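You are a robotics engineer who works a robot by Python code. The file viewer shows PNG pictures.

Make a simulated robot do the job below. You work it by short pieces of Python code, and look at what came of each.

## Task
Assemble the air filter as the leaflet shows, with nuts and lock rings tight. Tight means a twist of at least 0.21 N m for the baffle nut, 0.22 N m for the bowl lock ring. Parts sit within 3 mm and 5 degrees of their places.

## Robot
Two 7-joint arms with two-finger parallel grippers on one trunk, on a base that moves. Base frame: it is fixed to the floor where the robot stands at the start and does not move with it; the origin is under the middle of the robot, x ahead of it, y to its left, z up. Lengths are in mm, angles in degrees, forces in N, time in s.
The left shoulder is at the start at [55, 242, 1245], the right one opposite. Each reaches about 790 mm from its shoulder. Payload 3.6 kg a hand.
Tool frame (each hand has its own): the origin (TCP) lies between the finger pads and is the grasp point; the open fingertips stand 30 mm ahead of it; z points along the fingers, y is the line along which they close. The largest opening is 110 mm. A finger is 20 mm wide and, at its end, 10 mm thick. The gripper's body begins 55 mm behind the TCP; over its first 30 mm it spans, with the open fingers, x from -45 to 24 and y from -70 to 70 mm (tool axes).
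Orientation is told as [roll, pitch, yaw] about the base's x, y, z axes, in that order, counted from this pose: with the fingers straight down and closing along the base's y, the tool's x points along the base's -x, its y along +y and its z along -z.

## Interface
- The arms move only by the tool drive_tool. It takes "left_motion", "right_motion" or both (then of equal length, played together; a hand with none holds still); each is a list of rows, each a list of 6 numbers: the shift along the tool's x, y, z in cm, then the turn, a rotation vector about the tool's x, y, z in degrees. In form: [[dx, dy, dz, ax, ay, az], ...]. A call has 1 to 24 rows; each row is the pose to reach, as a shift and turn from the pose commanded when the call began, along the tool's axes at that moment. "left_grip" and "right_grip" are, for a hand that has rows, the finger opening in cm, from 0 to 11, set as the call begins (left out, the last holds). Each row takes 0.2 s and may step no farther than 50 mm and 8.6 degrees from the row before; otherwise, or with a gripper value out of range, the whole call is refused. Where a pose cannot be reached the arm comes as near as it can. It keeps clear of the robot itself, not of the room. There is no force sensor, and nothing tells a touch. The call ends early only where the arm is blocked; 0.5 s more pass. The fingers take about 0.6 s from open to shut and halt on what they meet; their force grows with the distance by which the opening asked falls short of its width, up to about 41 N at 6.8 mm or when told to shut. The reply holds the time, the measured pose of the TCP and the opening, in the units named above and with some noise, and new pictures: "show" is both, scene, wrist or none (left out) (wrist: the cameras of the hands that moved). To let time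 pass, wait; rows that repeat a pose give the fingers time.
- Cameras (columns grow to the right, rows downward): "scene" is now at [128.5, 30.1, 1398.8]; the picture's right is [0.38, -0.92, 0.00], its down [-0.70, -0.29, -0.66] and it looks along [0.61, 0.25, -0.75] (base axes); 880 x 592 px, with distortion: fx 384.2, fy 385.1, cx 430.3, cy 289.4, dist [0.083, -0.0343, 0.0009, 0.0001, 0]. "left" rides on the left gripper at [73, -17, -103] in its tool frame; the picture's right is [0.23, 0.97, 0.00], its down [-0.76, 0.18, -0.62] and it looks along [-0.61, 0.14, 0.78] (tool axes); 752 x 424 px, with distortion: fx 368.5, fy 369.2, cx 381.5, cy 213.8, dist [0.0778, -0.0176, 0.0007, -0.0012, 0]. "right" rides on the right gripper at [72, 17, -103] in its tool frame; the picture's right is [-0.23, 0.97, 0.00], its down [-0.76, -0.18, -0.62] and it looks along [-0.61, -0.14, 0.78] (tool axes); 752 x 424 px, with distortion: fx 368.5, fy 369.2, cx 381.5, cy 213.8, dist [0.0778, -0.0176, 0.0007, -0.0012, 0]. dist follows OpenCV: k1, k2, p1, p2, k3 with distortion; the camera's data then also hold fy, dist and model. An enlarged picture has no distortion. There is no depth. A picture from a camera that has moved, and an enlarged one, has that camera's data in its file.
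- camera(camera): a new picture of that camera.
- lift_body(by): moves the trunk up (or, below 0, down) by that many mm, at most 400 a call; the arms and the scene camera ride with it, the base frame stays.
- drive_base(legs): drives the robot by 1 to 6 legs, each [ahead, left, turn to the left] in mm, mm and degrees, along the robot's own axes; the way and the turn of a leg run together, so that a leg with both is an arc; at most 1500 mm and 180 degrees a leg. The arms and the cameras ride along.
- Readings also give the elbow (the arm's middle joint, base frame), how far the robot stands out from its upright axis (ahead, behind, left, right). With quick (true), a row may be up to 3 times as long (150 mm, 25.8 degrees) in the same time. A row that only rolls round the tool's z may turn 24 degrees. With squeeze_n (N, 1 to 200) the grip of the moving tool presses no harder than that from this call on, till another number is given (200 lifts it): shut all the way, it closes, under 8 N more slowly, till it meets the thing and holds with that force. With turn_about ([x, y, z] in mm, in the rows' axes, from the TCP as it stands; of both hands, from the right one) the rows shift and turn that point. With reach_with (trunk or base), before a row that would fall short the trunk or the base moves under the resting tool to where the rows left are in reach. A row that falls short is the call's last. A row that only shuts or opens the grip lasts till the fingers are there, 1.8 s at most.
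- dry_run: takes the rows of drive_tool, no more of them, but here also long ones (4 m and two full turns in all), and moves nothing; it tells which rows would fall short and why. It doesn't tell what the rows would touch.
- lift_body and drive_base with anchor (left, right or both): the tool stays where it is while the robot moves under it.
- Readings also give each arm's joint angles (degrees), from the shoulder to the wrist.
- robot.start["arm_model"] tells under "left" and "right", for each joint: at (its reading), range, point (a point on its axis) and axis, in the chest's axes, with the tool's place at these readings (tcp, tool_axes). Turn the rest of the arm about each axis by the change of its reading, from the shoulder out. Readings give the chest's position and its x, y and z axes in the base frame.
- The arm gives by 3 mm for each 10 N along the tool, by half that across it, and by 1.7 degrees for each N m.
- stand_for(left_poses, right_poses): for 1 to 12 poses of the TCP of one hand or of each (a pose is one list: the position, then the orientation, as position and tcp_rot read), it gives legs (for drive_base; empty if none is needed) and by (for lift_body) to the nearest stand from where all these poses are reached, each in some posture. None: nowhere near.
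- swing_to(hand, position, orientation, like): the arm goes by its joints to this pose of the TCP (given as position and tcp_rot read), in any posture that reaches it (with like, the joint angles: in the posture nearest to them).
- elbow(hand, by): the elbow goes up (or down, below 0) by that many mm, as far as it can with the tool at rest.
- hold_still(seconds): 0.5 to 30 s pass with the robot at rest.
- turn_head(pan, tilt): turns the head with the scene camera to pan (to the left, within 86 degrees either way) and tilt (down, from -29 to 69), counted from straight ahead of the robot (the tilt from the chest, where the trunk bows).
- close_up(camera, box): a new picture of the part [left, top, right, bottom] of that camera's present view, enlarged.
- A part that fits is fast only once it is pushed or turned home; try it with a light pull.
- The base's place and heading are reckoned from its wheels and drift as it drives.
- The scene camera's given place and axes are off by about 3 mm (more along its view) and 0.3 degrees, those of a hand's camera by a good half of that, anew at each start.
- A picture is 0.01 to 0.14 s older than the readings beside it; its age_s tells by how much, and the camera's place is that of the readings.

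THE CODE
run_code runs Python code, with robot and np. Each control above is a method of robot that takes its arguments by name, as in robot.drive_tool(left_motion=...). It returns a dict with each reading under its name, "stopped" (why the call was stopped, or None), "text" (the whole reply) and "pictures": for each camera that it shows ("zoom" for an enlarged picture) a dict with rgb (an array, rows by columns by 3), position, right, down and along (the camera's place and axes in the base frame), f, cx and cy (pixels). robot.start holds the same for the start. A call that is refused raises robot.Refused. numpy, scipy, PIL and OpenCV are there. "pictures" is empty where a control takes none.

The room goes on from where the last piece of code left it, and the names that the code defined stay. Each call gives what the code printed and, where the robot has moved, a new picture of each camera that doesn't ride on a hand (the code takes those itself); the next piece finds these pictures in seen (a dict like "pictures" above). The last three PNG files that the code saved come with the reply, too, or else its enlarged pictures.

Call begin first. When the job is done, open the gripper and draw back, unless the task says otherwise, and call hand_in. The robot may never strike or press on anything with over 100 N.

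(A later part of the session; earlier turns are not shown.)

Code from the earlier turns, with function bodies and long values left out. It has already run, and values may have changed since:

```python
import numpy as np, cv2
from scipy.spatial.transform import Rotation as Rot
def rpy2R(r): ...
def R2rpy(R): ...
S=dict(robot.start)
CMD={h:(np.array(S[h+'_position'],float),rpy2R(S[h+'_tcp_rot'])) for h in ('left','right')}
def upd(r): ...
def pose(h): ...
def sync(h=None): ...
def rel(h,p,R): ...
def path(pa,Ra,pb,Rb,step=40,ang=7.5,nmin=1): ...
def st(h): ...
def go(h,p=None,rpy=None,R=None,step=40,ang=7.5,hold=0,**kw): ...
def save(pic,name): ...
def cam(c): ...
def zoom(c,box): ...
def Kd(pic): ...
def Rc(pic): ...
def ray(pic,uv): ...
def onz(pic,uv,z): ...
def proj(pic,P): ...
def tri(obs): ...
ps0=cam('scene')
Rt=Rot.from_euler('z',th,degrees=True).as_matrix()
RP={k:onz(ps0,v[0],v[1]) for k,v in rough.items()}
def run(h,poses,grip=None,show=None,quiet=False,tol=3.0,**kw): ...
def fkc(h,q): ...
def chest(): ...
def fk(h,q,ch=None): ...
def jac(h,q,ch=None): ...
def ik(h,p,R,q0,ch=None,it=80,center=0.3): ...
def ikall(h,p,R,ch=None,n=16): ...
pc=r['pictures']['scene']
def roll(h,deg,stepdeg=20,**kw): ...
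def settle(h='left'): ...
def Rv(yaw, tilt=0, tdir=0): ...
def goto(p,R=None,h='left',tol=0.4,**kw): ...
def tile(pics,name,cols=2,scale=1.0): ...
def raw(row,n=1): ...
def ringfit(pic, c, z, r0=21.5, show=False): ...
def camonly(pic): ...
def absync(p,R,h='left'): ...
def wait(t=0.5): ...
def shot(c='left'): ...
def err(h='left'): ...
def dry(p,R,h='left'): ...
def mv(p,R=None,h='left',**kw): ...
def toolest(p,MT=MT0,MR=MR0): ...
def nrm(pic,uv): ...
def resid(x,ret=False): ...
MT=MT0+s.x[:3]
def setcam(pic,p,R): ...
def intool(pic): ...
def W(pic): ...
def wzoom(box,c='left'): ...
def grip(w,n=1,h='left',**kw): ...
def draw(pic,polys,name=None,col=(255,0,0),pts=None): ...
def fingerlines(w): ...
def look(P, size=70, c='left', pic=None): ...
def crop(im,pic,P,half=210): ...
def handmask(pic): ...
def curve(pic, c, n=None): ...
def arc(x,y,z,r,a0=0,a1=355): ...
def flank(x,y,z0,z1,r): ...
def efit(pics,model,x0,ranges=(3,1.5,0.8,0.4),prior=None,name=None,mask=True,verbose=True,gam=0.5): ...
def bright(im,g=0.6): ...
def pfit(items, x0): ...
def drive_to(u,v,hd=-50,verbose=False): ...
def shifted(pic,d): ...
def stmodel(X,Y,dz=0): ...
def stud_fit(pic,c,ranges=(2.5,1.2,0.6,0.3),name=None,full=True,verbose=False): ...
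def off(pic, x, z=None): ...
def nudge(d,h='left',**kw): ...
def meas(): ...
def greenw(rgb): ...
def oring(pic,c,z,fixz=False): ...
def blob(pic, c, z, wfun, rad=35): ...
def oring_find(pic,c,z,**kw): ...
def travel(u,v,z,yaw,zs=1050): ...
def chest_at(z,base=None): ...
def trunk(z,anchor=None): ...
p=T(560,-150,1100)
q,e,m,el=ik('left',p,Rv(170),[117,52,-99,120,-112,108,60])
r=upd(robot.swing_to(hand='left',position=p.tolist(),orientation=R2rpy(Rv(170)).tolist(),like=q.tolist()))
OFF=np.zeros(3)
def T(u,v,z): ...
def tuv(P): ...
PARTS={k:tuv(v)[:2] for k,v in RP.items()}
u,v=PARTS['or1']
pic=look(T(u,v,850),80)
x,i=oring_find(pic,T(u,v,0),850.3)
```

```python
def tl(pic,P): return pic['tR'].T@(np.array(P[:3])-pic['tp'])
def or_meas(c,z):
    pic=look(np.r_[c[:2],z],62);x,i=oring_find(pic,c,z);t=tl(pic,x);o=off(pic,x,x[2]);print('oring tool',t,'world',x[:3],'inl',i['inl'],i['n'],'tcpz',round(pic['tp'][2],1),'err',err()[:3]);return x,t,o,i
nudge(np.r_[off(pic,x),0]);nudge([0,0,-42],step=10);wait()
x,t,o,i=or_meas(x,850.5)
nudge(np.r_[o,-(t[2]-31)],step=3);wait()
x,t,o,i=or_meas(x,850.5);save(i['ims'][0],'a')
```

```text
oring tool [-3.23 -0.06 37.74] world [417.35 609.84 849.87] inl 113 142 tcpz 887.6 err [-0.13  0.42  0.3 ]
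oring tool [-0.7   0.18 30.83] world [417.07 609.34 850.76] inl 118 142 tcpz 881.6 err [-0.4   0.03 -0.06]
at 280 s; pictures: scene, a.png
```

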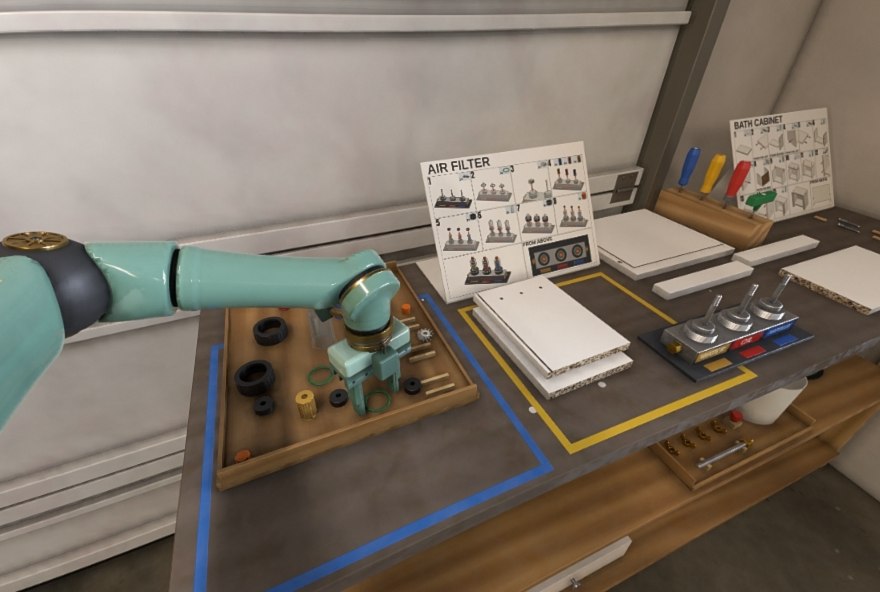

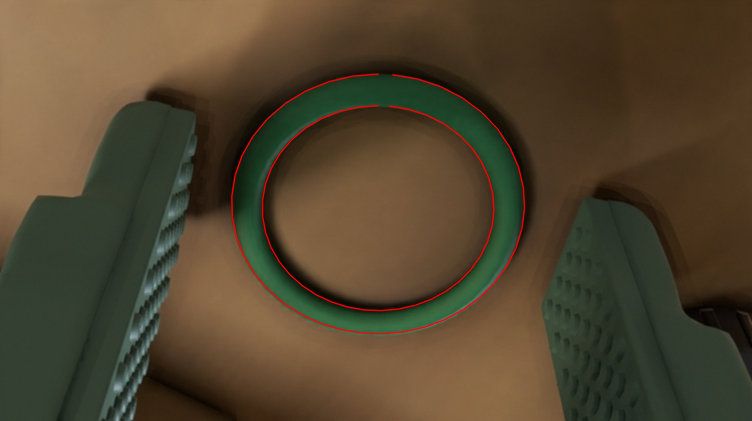

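```python
for k in range(3):
    nudge([0,0,-1.3]);wait();x,t,o,i=or_meas(x,850.5);print(CMD['left'][0][2])
save(i['ims'][0],'a')
```

```text
oring tool [-0.8  -0.26 30.33] world [417.59 609.82 850.56] inl 112 142 tcpz 880.9 err [ 0.   -0.17  0.74]
879.9635802648253
oring tool [-0.21  0.01 28.79] world [416.99 610.62 850.7 ] inl 109 142 tcpz 879.5 err [-0.3   1.53  0.44]
878.6635802648253
oring tool [-0.56  0.65 27.79] world [417.02 610.04 850.19] inl 113 142 tcpz 878.0 err [-0.7   1.63  0.54]
877.3635802648254
at 283 s; pictures: scene, a.png
```

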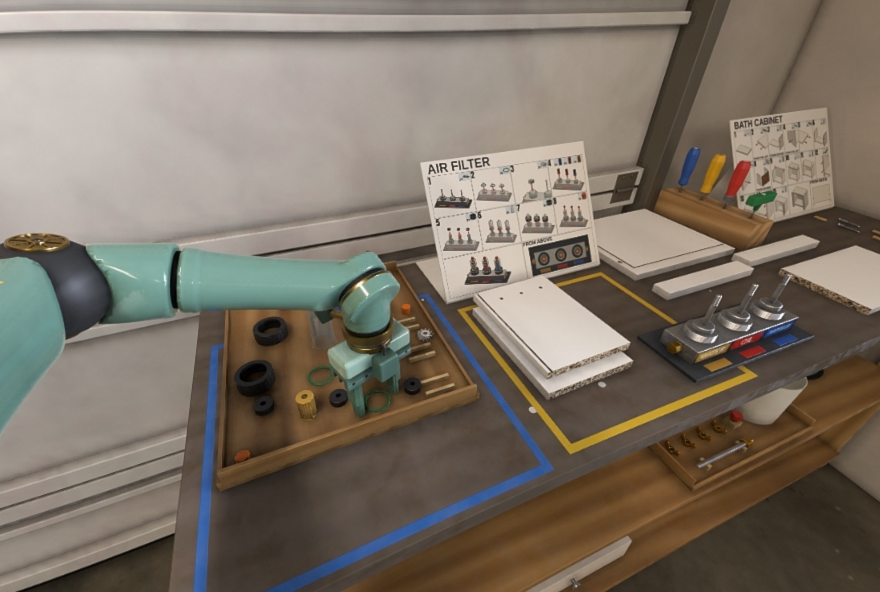

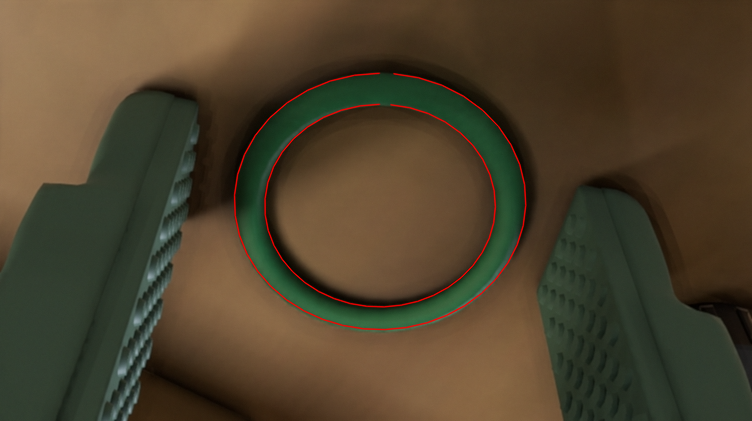

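```python
print(grip(0,squeeze_n=10));wait();print(S['left_gripper_width'])
x,t,o,i=or_meas(x,850.5);im1=i['ims'][0]
nudge([0,0,25],step=6);wait()
x,t,o,i=or_meas(x,875.5);print(S['left_gripper_width'])
z=look(x[:3],70,'scene')
tile([im1,i['ims'][0],z],'a')
```

```text
40.9
40.9
oring tool [-0.5   0.24 27.2 ] world [415.99 610.29 851.27] inl 100 124 tcpz 878.5 err [-0.9   1.03  0.54]
oring tool [-0.57  0.12 27.54] world [419.24 609.3  875.48] inl 82 124 tcpz 903.0 err [ 2.3  -0.47  0.84]
40.9
at 287 s; pictures: scene, a.png
```

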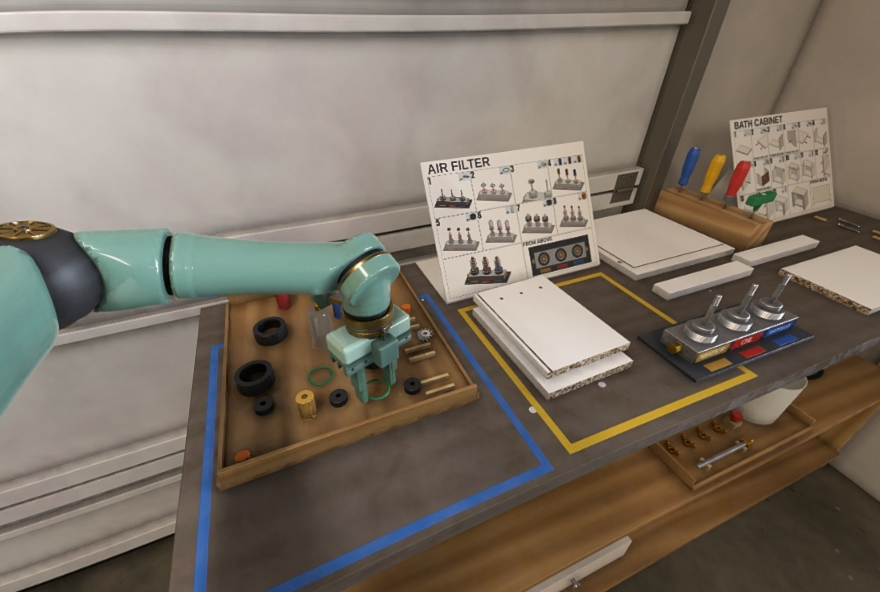

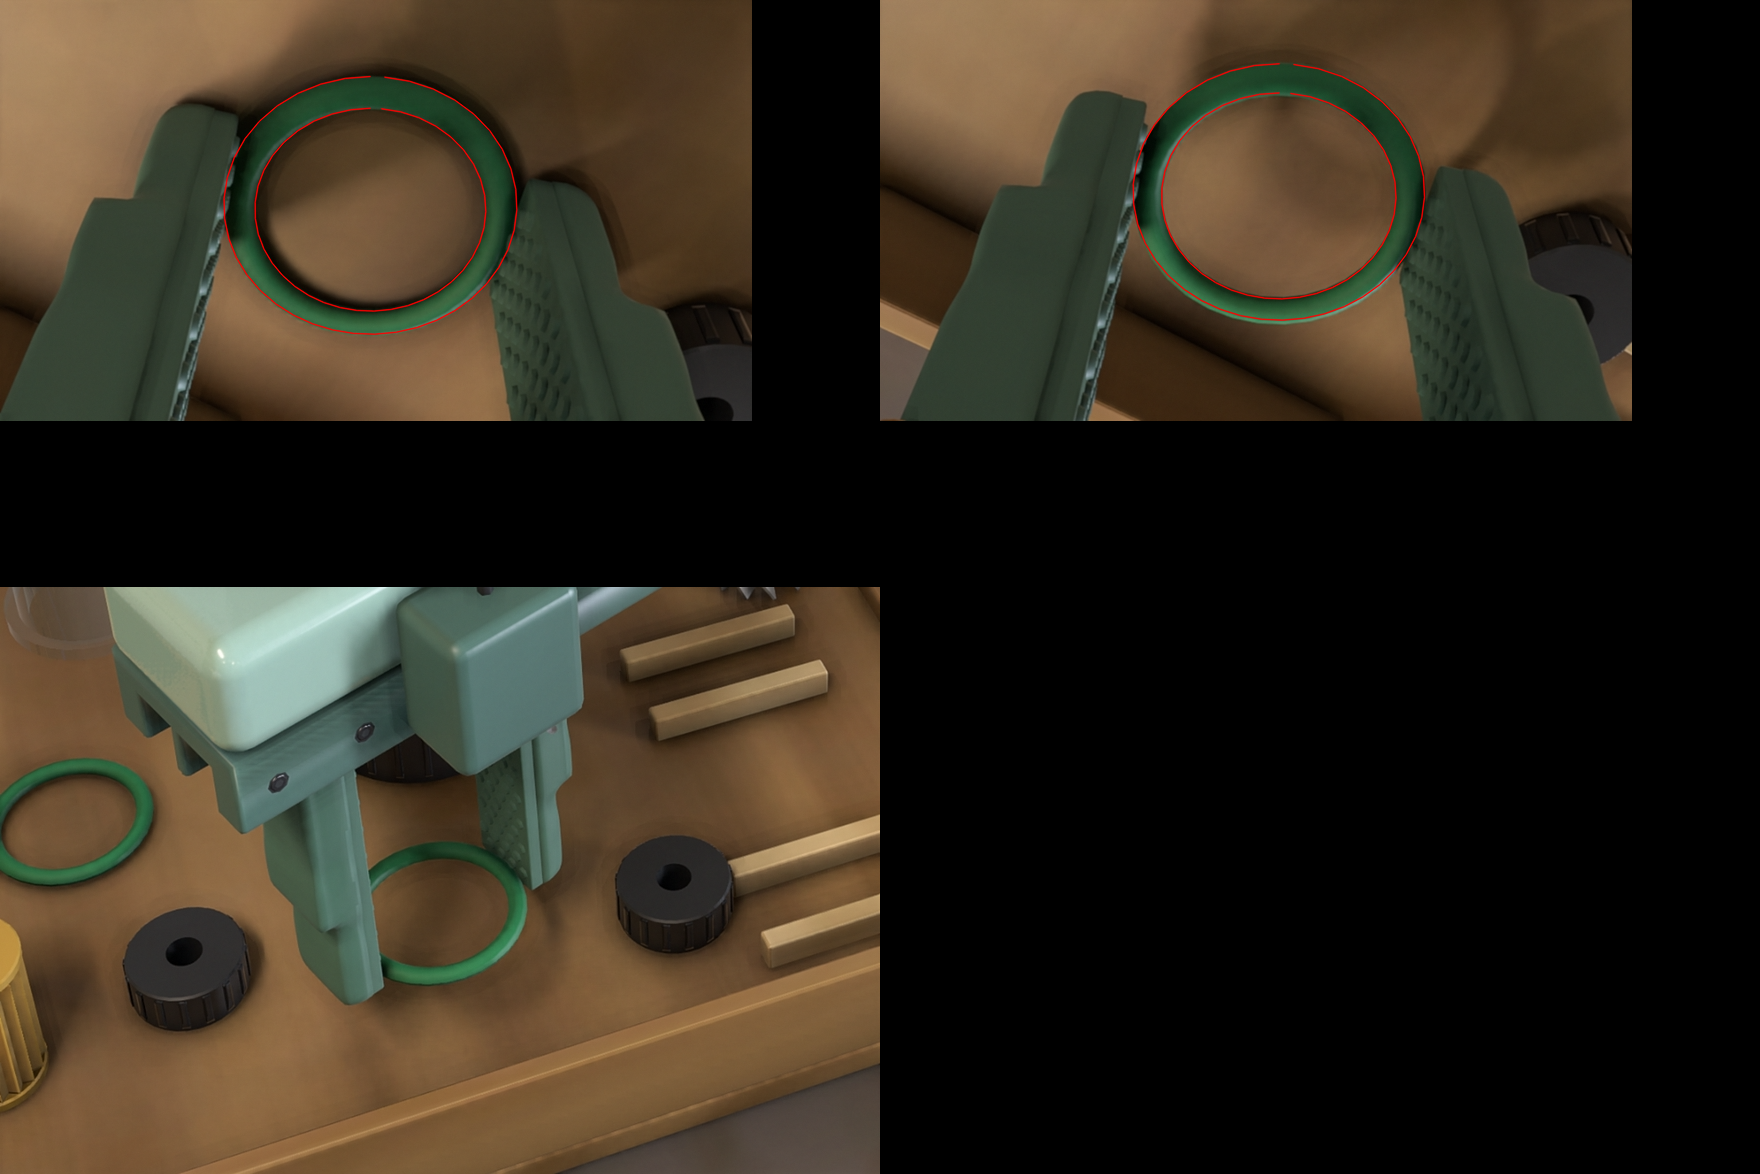

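```python
HELD=np.array([-0.5,0.2,27.6])
STT=[np.array([499.6,-137.6]),np.array([497.3,-222.3]),np.array([495,-307])]
def carry(v0,yaw=170,u0=58):
    p=CMD['left'][0]
    if p[2]<1060: assert mv(np.r_[p[:2],1060],step=25)
    b=tuv([*S['robot x, y, heading'][:2],0])
    assert mv(T(580,b[1]-150,1070),Rv(yaw))
    if abs(b[1]-v0)>30 or abs(b[0]-u0)>20: drive_to(u0,v0)
def heldoff(pic,x):
    P=pic['tp']+pic['tR']@HELD;return np.array(x[:2])-P[:2],P[2]
carry(50)
travel(*STT[0],1012,170)
pic=look(T(*STT[0],935),90);x,i=stud_fit(pic,T(*STT[0],0),ranges=(5,2.5,1.2,0.6,0.3),verbose=True);print(tuv(x),heldoff(pic,x));save(i['ims'][0],'a')
```

```text
base [54.21 62.47  0.  ] -49.1 [537.0, 326.0, 563.0, 566.0]
fit [515.62  39.48   0.85] inl 122 / 152 [(36, 0.09), (13, 0.07), (12, 0.05), (32, 0.11), (59, 0.05)]
[ 499.13 -135.22    0.85] (array([0.26, 3.71]), np.float64(984.445110225055))
at 298 s; pictures: scene, a.png
```

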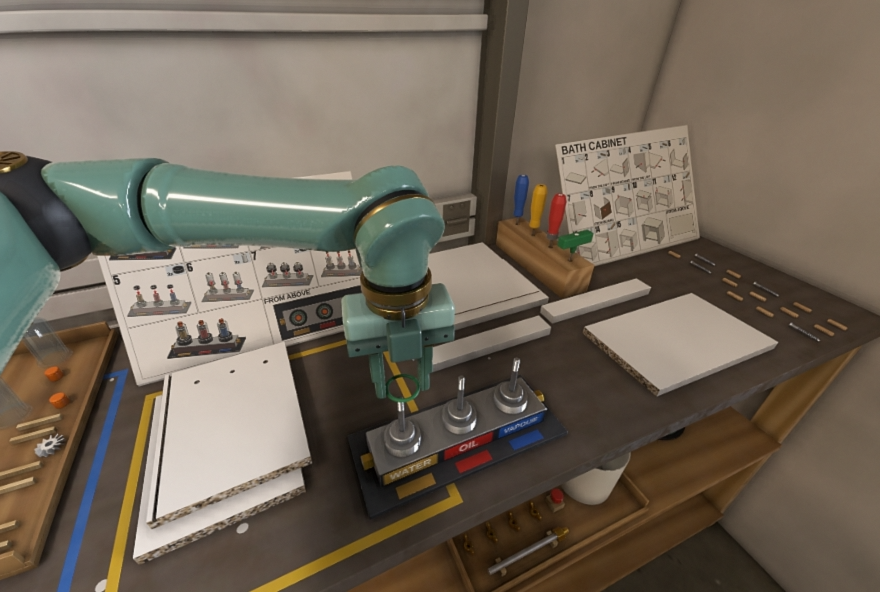

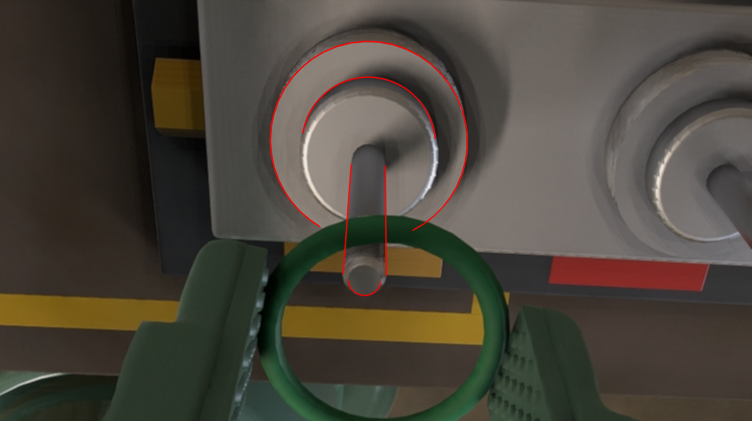

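```python
def st_meas(c,size=95,zc=925,**kw):
    pic=look(np.r_[c[:2],zc],size);x,i=stud_fit(pic,c,**kw);o,hz=heldoff(pic,x)
    print('off',o,'held z',round(hz-x[2],1),'dz',round(x[2],1),'inl',i['inl'],i['n'],'err',err()[:3]);return x,o,hz-x[2],i
def servo(meas,c,tol=0.35,n=5):
    for k in range(n):
        x,o,hz,i=meas(c);c=x
        if np.linalg.norm(o)<tol or k==n-1:break
        assert np.linalg.norm(o)<12
        nudge(o*(1 if np.linalg.norm(o)>1 else 0.8));wait()
    return x,o,hz,i
o,hz=heldoff(pic,x);nudge(o);nudge([0,0,914-hz],step=10);wait()
x,o,hz,i=servo(st_meas,x,0.5);im1=i['ims'][0]
nudge([0,0,898.5-hz],step=3);wait()
x,o,hz,i=st_meas(x)
xr,t,_,i2=or_meas(x,hz)
tile([im1,i['ims'][0]],'a')
```

```text
off [-1.48 -2.5 ] held z 914.4 dz -0.8 inl 94 141 err [-0.41 -0.5  -0.45]
off [ 0.26 -0.37] held z 914.9 dz -0.3 inl 90 140 err [1.16 1.5  0.75]
off [-0.25 -0.04] held z 900.3 dz -1.8 inl 52 93 err [1.16 0.1  1.26]
oring tool [ 0.72  0.03 25.28] world [517.46  39.29 900.81] inl 53 110 tcpz 926.1 err [1.16 0.1  1.26]
at 304 s; pictures: scene, a.png
```

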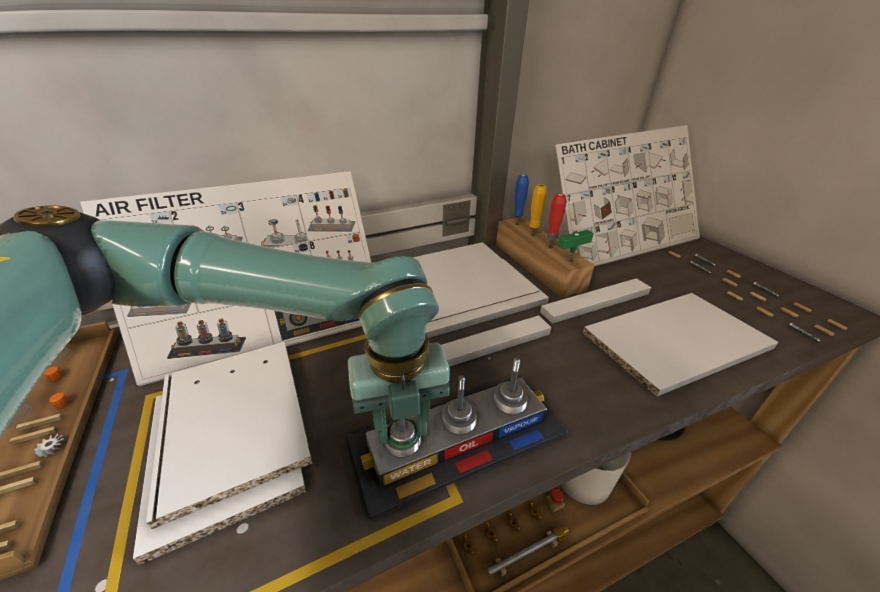

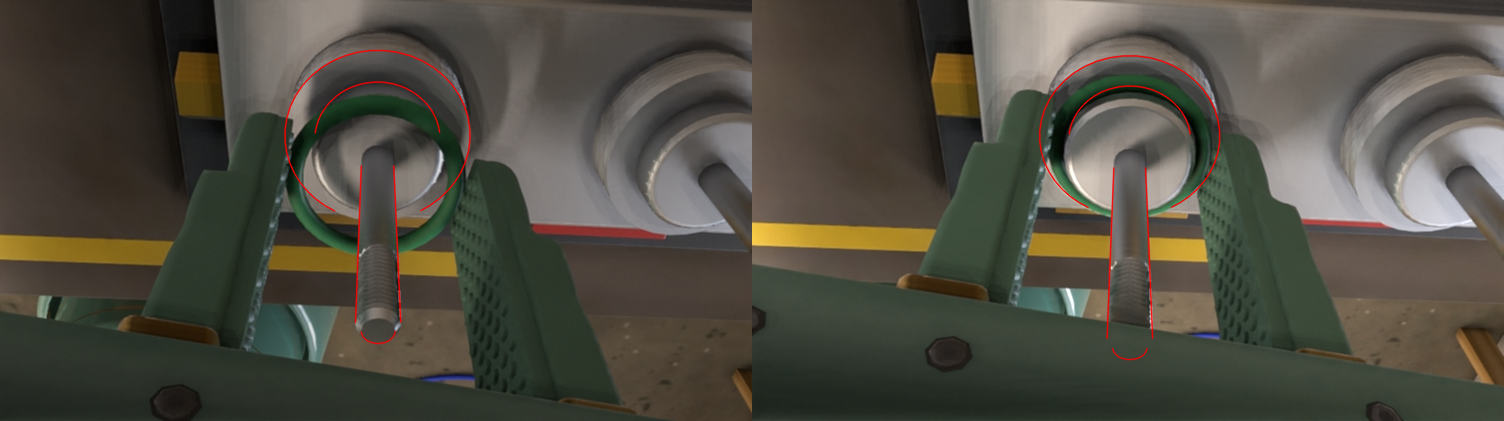

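```python
nudge([0,0,-0.8]);wait();print(err());grip(52);wait(0.5)
nudge([0,0,60],step=12);wait()
pic=look(np.r_[x[:2],900],60);xr,i=oring_find(pic,x,897.3);print(xr,i['inl'],i['n'])
nudge([0,0,70],step=25);wait()
z=look(np.r_[x[:2],905],60,'scene');save(i['ims'][0],'a');save(z,'b')
```

```text
[-0.34 -0.9   1.66  0.    0.   -0.14]
[516.35  38.92 898.35   2.1 ] 97 116
at 310 s; pictures: scene, a.png, b.png
```

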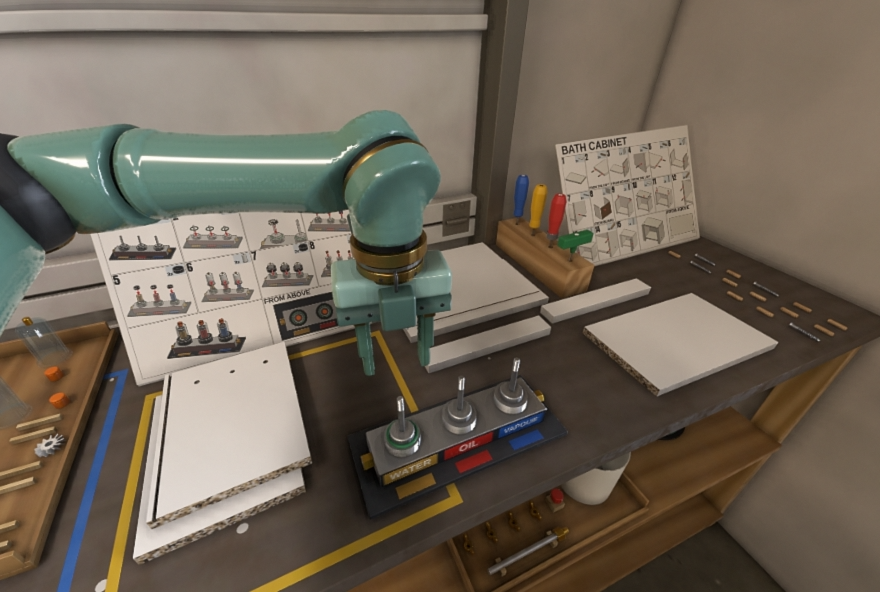

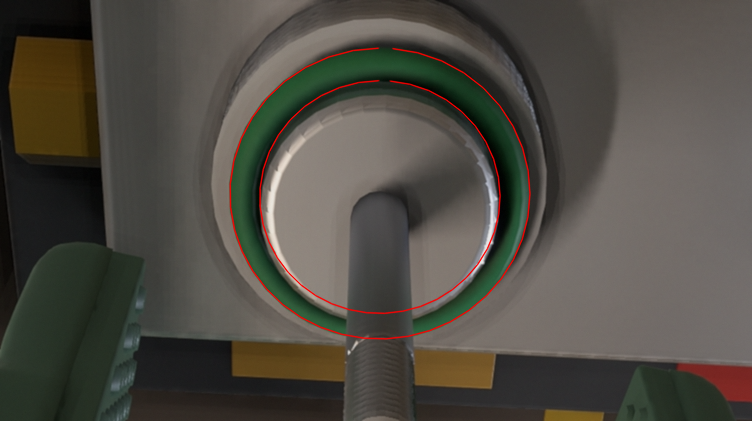

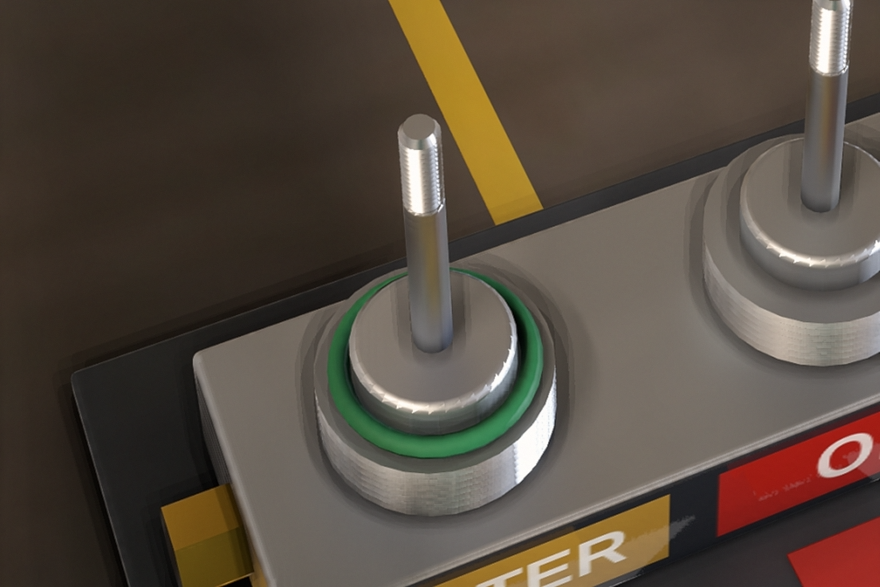

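```python
def pick_oring(name,yaw,v0,hover=940,u0=58):
    global HELD
    u,v=PARTS[name]
    travel(u,v,hover+40,yaw);grip(54,squeeze_n=200)
    assert mv(T(u,v,hover),step=20);wait()
    pic=look(T(u,v,850),80);x,i=oring_find(pic,T(u,v,0),850.3);print(tuv(x[:3]),i['inl'],i['n']);assert i['inl']>60
    PARTS[name]=tuv(x[:3])[:2]
    nudge(np.r_[off(pic,x),0]);nudge([0,0,888-hover],step=10);wait()
    x,t,o,i=or_meas(x,850.5)
    nudge(np.r_[o,-(t[2]-31)],step=3);wait()
    x,t,o,i=or_meas(x,850.5)
    for k in range(3):
        nudge(np.r_[o*0.6,-(t[2]-27.7)],step=2);wait();x,t,o,i=or_meas(x,850.5)
        if t[2]<28.3:break
    print('w',grip(0,squeeze_n=10));wait()
    x,t,o,i=or_meas(x,850.5);HELD=t+[0,0,0.3]
    nudge([0,0,25],step=6);wait()
    x,t,o,i=or_meas(x,875.5);print('w',S['left_gripper_width']);save(i['ims'][0],'a')
carry(620)
pick_oring('or2',185,620)
```

```text
base [ 58.83 613.13   0.  ] -48.4 [523.0, 307.0, 568.0, 566.0]
[684.45 512.36 850.36] 135 142
oring tool [ 0.88 -0.66 38.11] world [473.54 710.77 850.24] inl 126 142 tcpz 888.4 err [-0.7  -0.15  0.8 ]
oring tool [ 0.49 -1.28 30.27] world [473.77 710.21 850.13] inl 118 142 tcpz 880.4 err [-0.13 -2.11 -0.19]
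oring tool [-0.75 -0.42 28.5 ] world [473.2  710.48 850.33] inl 116 142 tcpz 878.8 err [ 0.12 -0.63  0.49]
oring tool [-0.25  0.66 27.81] world [473.62 710.94 850.79] inl 117 142 tcpz 878.6 err [0.23 0.73 0.99]
w 42.1
oring tool [ 0.48  0.25 26.54] world [473.87 710.67 851.65] inl 95 127 tcpz 878.2 err [-0.17 -0.17  1.19]
oring tool [ 0.32  0.21 26.74] world [474.75 710.37 876.24] inl 93 127 tcpz 903.0 err [ 1.43 -0.57  0.99]
w 42.1
at 330 s; pictures: scene, a.png
```

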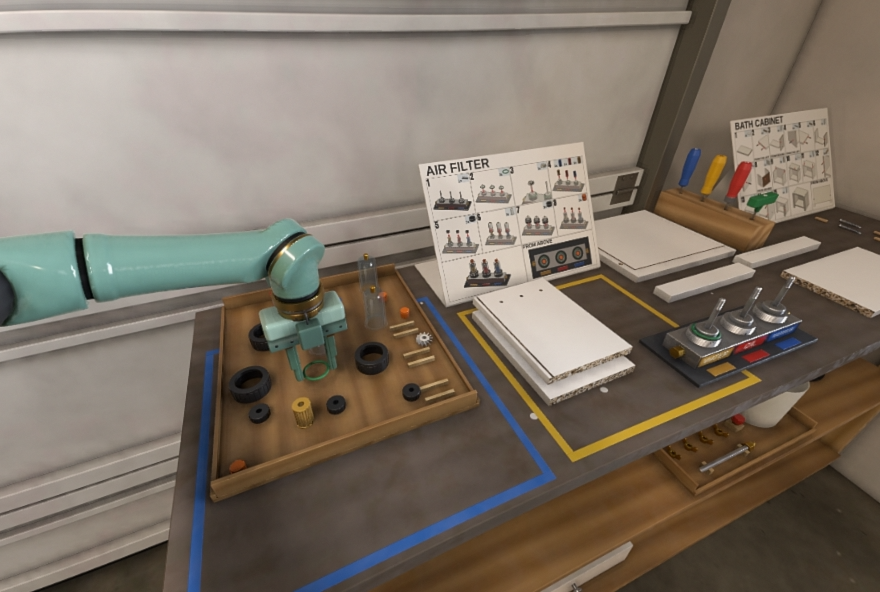

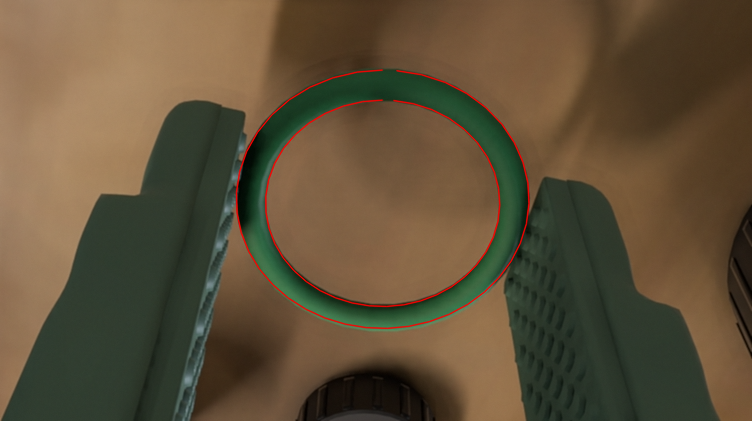

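```python
def atdepth(t,z): return MT+(np.array(t)-MT)*(z-MT[2])/(t[2]-MT[2])
HELD=atdepth([0.4,0.23,26.6],27.8);print(HELD)
def place_oring(k,v0=40):
    carry(v0)
    travel(*STT[k],1012,170)
    pic=look(T(*STT[k],935),90);x,i=stud_fit(pic,T(*STT[k],0),ranges=(6,3,1.2,0.6,0.3),verbose=True);print(tuv(x),heldoff(pic,x));im0=i['ims'][0]
    if i['inl']<90: save(im0,'a');raise RuntimeError('fit')
    o,hz=heldoff(pic,x);nudge(o);nudge([0,0,914-hz],step=10);wait()
    x,o,hz,i=servo(st_meas,x,0.6);im1=i['ims'][0]
    STT[k]=tuv(x)[:2]
    nudge([0,0,898.3-hz],step=3);wait();print(err(),pose('left')[0])
    pic=look(np.r_[x[:2],915],80);tile([im0,im1,pic],'a')
    return x
x=place_oring(1)
```

```text
[-0.27  0.39 27.8 ]
base [47.24 30.56  0.  ] -49.7 [528.0, 323.0, 561.0, 567.0]
fit [545.97 -44.32   0.77] inl 112 / 150 [(36, 0.06), (12, 0.06), (11, 0.08), (32, 0.12), (59, 0.09)]
[ 499.72 -224.35    0.77] (array([ 1.44, -0.99]), np.float64(983.9611024270343))
off [0.24 0.22] held z 914.5 dz -0.3 inl 82 143 err [ 0.55 -0.42  0.06]
[-1.35  0.38 -0.33 -0.2  -0.03 -0.04] [543.1 -43.8 925.5]
at 347 s; pictures: scene, a.png
```

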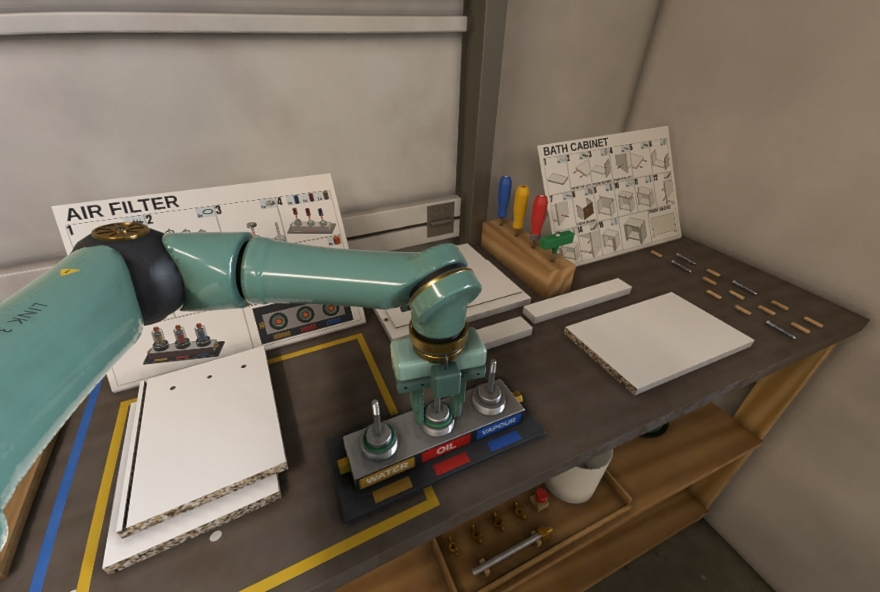

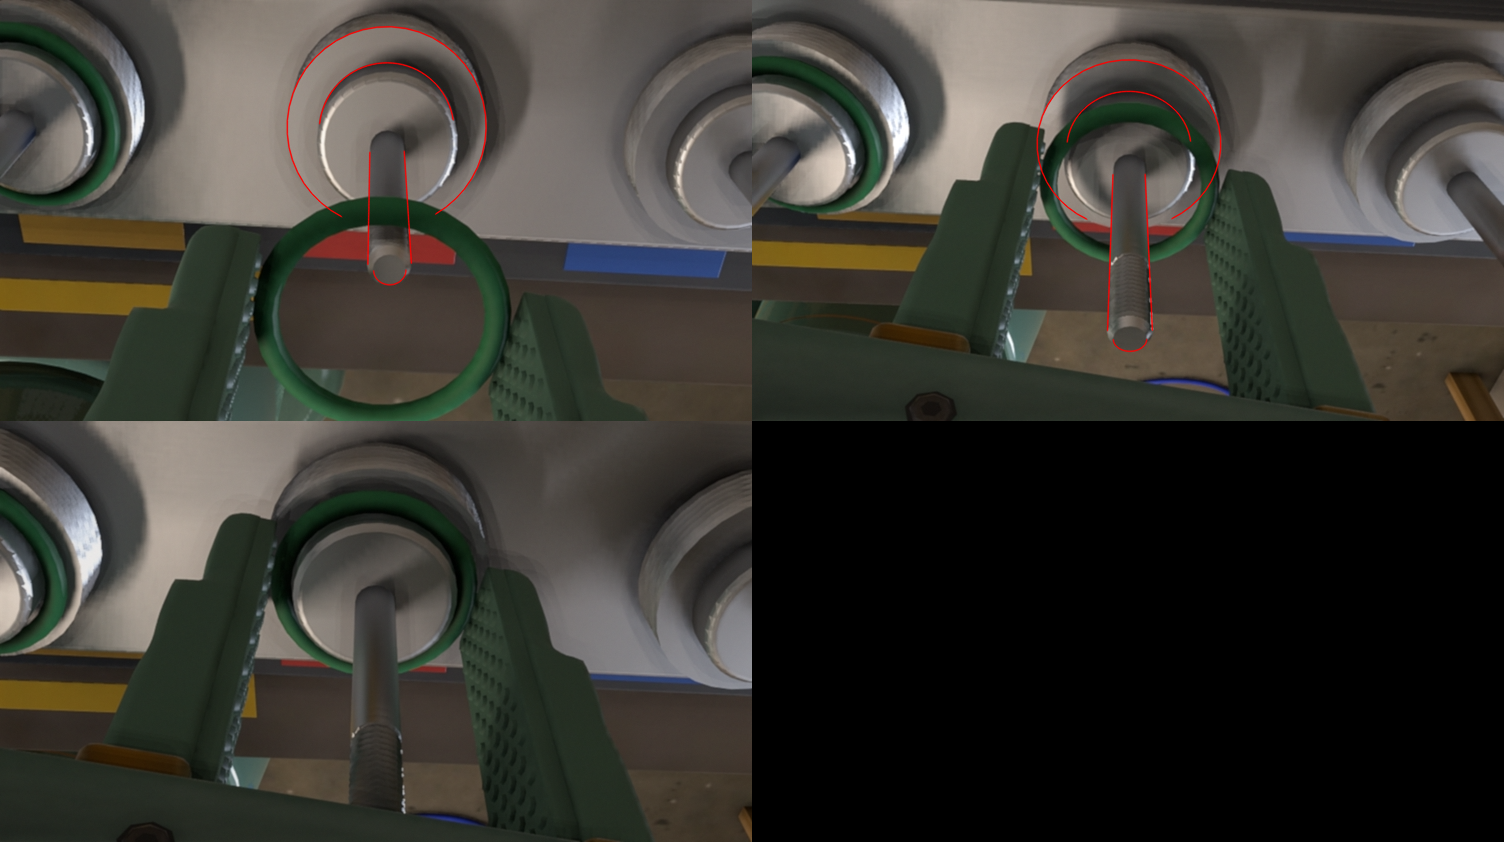

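```python
grip(52);wait(0.5);nudge([0,0,60],step=12);wait()
pic=look(np.r_[x[:2],900],60);xr,i=oring_find(pic,x,897.3);print(xr,i['inl'],i['n']);save(i['ims'][0],'a')
carry(420,yaw=120,u0=72)
sc=shot('scene');print(tuv(tri([(ps0,(40,271)),(pc,(497,350))])[0]),tuv(tri([(ps0,(40,271)),(pc,(497,350))])[0]))
r=upd(robot.turn_head(pan=50,tilt=30))
```

```text
[545.65 -44.61 898.11   2.1 ] 95 113
base [ 76.   423.78   0.  ] -50.5 [561.0, 298.0, 569.0, 567.0]
[1035.34 1404.95  372.63] [1035.34 1404.95  372.63]
at 357 s; pictures: scene, a.png
```

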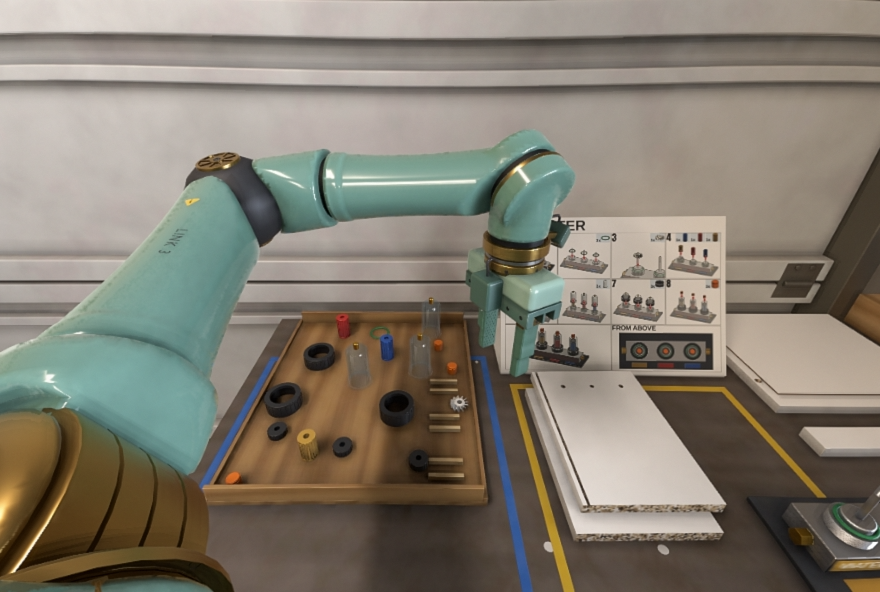

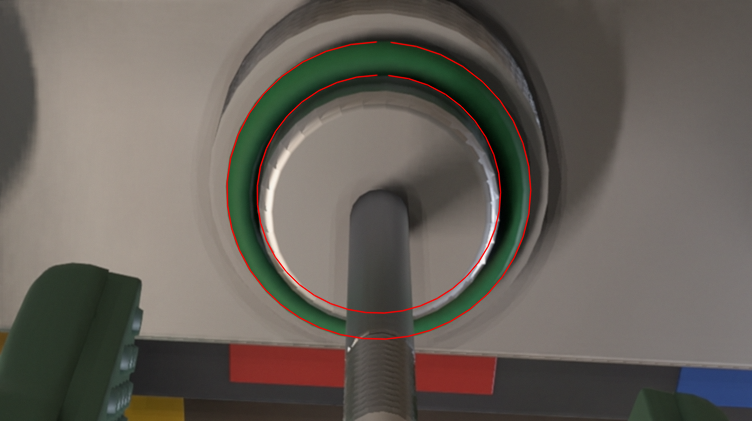

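```python
sc=seen['scene']
z=look(T(900,450,860),200,'scene')
x,i=oring_find(z,T(920,458,0),850.3,fixz=True);print(tuv(x[:3]),i['inl'],i['n']);PARTS['or3']=tuv(x[:3])[:2];save(i['ims'][0],'a')
assert mv(T(790,440,1020),Rv(90))
trunk(1070,'left');st('left');print(S['chest position'],S['left_elbow'],S['stands out'])
for zz in (1000,878): print(dry(T(*PARTS['or3'],zz),Rv(90))['text'])
```

```text
[912.4  465.25 850.3 ] 35 120
left [ 600.9  677.  1026.9] [ -0.1   0.2 109.3] w 51.8 q [ 146.7   82.3 -108.7   86.4 -145.3  146.9  -95.1] t 361.6
[18.3, 375.6, 1071.0] [365.7, 808.6, 1102.5] [535.0, 298.0, 621.0, 573.0]
every row is in reach
every row is in reach
at 362 s; pictures: scene, a.png
```

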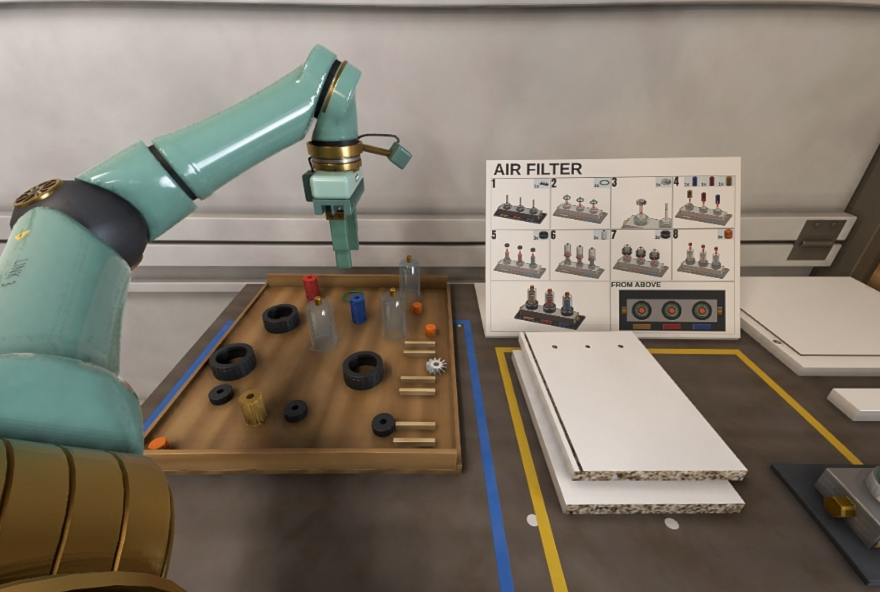

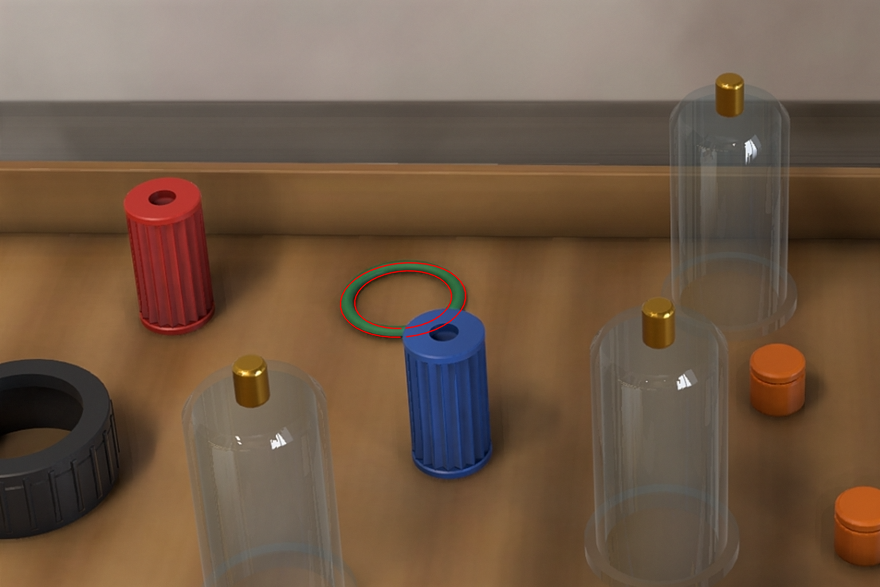

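```python
for k,uv,zz in(('red',(162,197),896.3),('blue',(444,331),896.3),('bowl3',(729,80),938),('bowl2',(658,306),938),('bowl1',(249,364),938),('cap3',(778,360),863.3),('cap2',(863,505),863.3)):
    print(k,PARTS[k],tuv(onz(z,uv,zz))[:2]);PARTS[k]=tuv(onz(z,uv,zz))[:2]
r=upd(robot.elbow(hand='left',by=50));sync();st('left')
def pick_oring(name,yaw,hover=940,zs=1050):
    global HELD
    u,v=PARTS[name]
    travel(u,v,min(zs,hover+40),yaw,zs=zs);grip(54,squeeze_n=200)
    assert mv(T(u,v,hover),step=20);wait();st('left')
    pic=look(T(u,v,850),80);x,i=oring_find(pic,T(u,v,0),850.3);print(tuv(x[:3]),i['inl'],i['n']);assert i['inl']>60
    PARTS[name]=tuv(x[:3])[:2]
    nudge(np.r_[off(pic,x),0]);nudge([0,0,888-hover],step=10);wait()
    x,t,o,i=or_meas(x,850.5)
    nudge(np.r_[o,-(t[2]-31)],step=3);wait()
    x,t,o,i=or_meas(x,850.5)
    for k in range(3):
        nudge(np.r_[o*0.6,-(t[2]-27.7)],step=2);wait();x,t,o,i=or_meas(x,850.5)
        if t[2]<28.3:break
    print('w',grip(0,squeeze_n=10));wait()
    x,t2,o,i=or_meas(x,850.5);HELD=atdepth(t2,max(t[2],27.8))
    nudge([0,0,25],step=6);wait()
    x,t,o,i=or_meas(x,875.5);print('w',S['left_gripper_width'],HELD);save(i['ims'][0],'a')
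pick_oring('or3',90,hover=945,zs=1000)
```

```text
red [924.19 555.9 ] [907.66 542.07]
blue [841.27 444.64] [833.34 441.2 ]
bowl3 [922.54 352.81] [912.68 352.58]
bowl2 [795.36 377.6 ] [789.54 373.97]
bowl1 [769.73 488.94] [763.95 486.19]
cap3 [867.13 335.32] [860.4  337.14]
cap2 [795.56 311.2 ] [789.98 313.5 ]
left [ 599.4  677.  1023.6] [  0.1  -0.1 109.3] w 51.8 q [ 164.4   80.9 -129.9   86.5 -136.8  139.9  -90. ] t 362.9
left [707.8 743.4 945.2] [  0.    0.1 109.3] w 53.9 q [ 129.6   67.7 -116.5   44.2 -118.6  114.4 -103. ] t 367.8
[921.2  466.64 851.01] 121 142
oring tool [ 1.51 -2.49 37.02] world [711.56 748.48 850.42] inl 107 142 tcpz 887.4 err [-0.23  0.33 -0.8 ]
oring tool [-1.11 -0.01 31.51] world [711.49 747.65 850.22] inl 110 142 tcpz 881.7 err [-1.18 -1.07  0.02]
oring tool [-0.71 -0.2  28.33] world [711.82 748.15 850.92] inl 111 142 tcpz 879.2 err [ 0.24 -0.2   1.23]
oring tool [-0.1   0.18 27.76] world [711.67 748.04 849.83] inl 110 142 tcpz 877.6 err [-0.04  0.16 -0.34]
w 42.3
oring tool [ 0.32  0.24 26.52] world [711.27 747.43 851.98] inl 91 127 tcpz 878.5 err [-0.24 -0.24  1.16]
oring tool [ 0.44  0.23 26.16] world [713.53 746.96 877.46] inl 89 128 tcpz 903.6 err [ 1.06 -1.34  1.26]
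w 42.3 [-0.39  0.41 27.8 ]
at 378 s; pictures: scene, a.png
```

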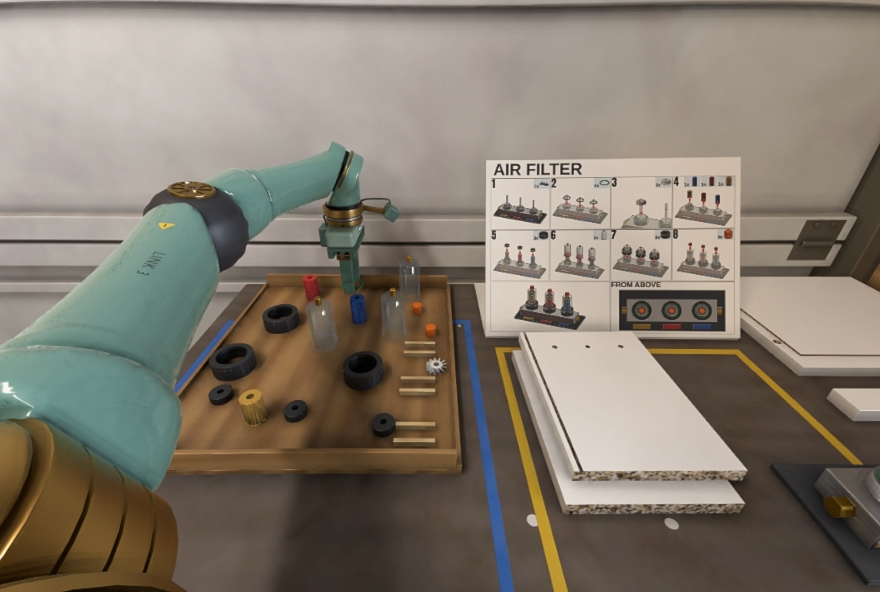

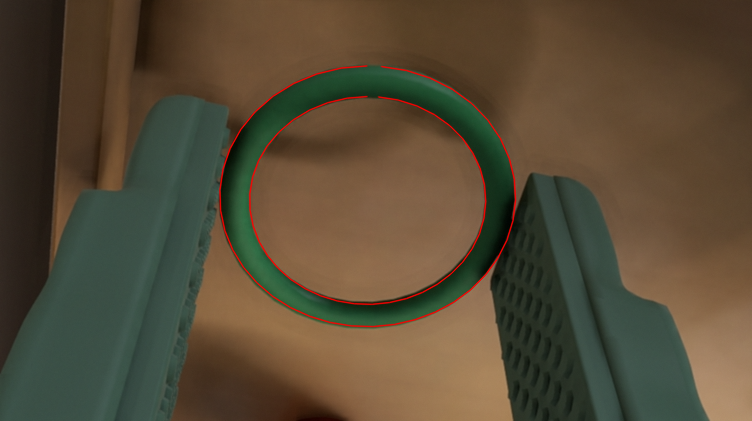

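```python
for k in('red','blue','bowl3','bowl2','bowl1','cap3','cap2'): PARTS[k]=PARTS[k]+[8.5 if PARTS[k][0]>850 else 7.5,1.5]
def backout(z=1000):
    p=CMD['left'][0];assert mv(np.r_[p[:2],z],step=20)
    t=tuv(p);assert mv(T(740,t[1]-40,z+10),Rv(120))
    trunk(1180);st('left')
backout()
r=upd(robot.turn_head(pan=22,tilt=38))
x=place_oring(2,v0=10)
```

```text
left [ 555.6  649.9 1117. ] [  0.    0.3 139.6] w 42.3 q [ 108.3   80.7  -76.5   93.5 -146.7  147.4  -55.7] t 382.6
base [49.83  2.58  0.  ] -49.8 [501.0, 313.0, 571.0, 568.0]
fit [ 572.16 -126.2     0.11] inl 119 / 151 [(35, 0.03), (12, 0.02), (12, 0.09), (32, 0.13), (60, 0.05)]
[ 497.01 -310.28    0.11] (array([ 3.79, -1.45]), np.float64(983.2333979605896))
off [-0.11  0.19] held z 915.7 dz -0.7 inl 86 143 err [-1.06 -0.96 -0.07]
[-0.56 -0.56  2.36 -0.02  0.1  -0.04] [ 572.4 -125.8  927.7]
at 398 s; pictures: scene, a.png
```

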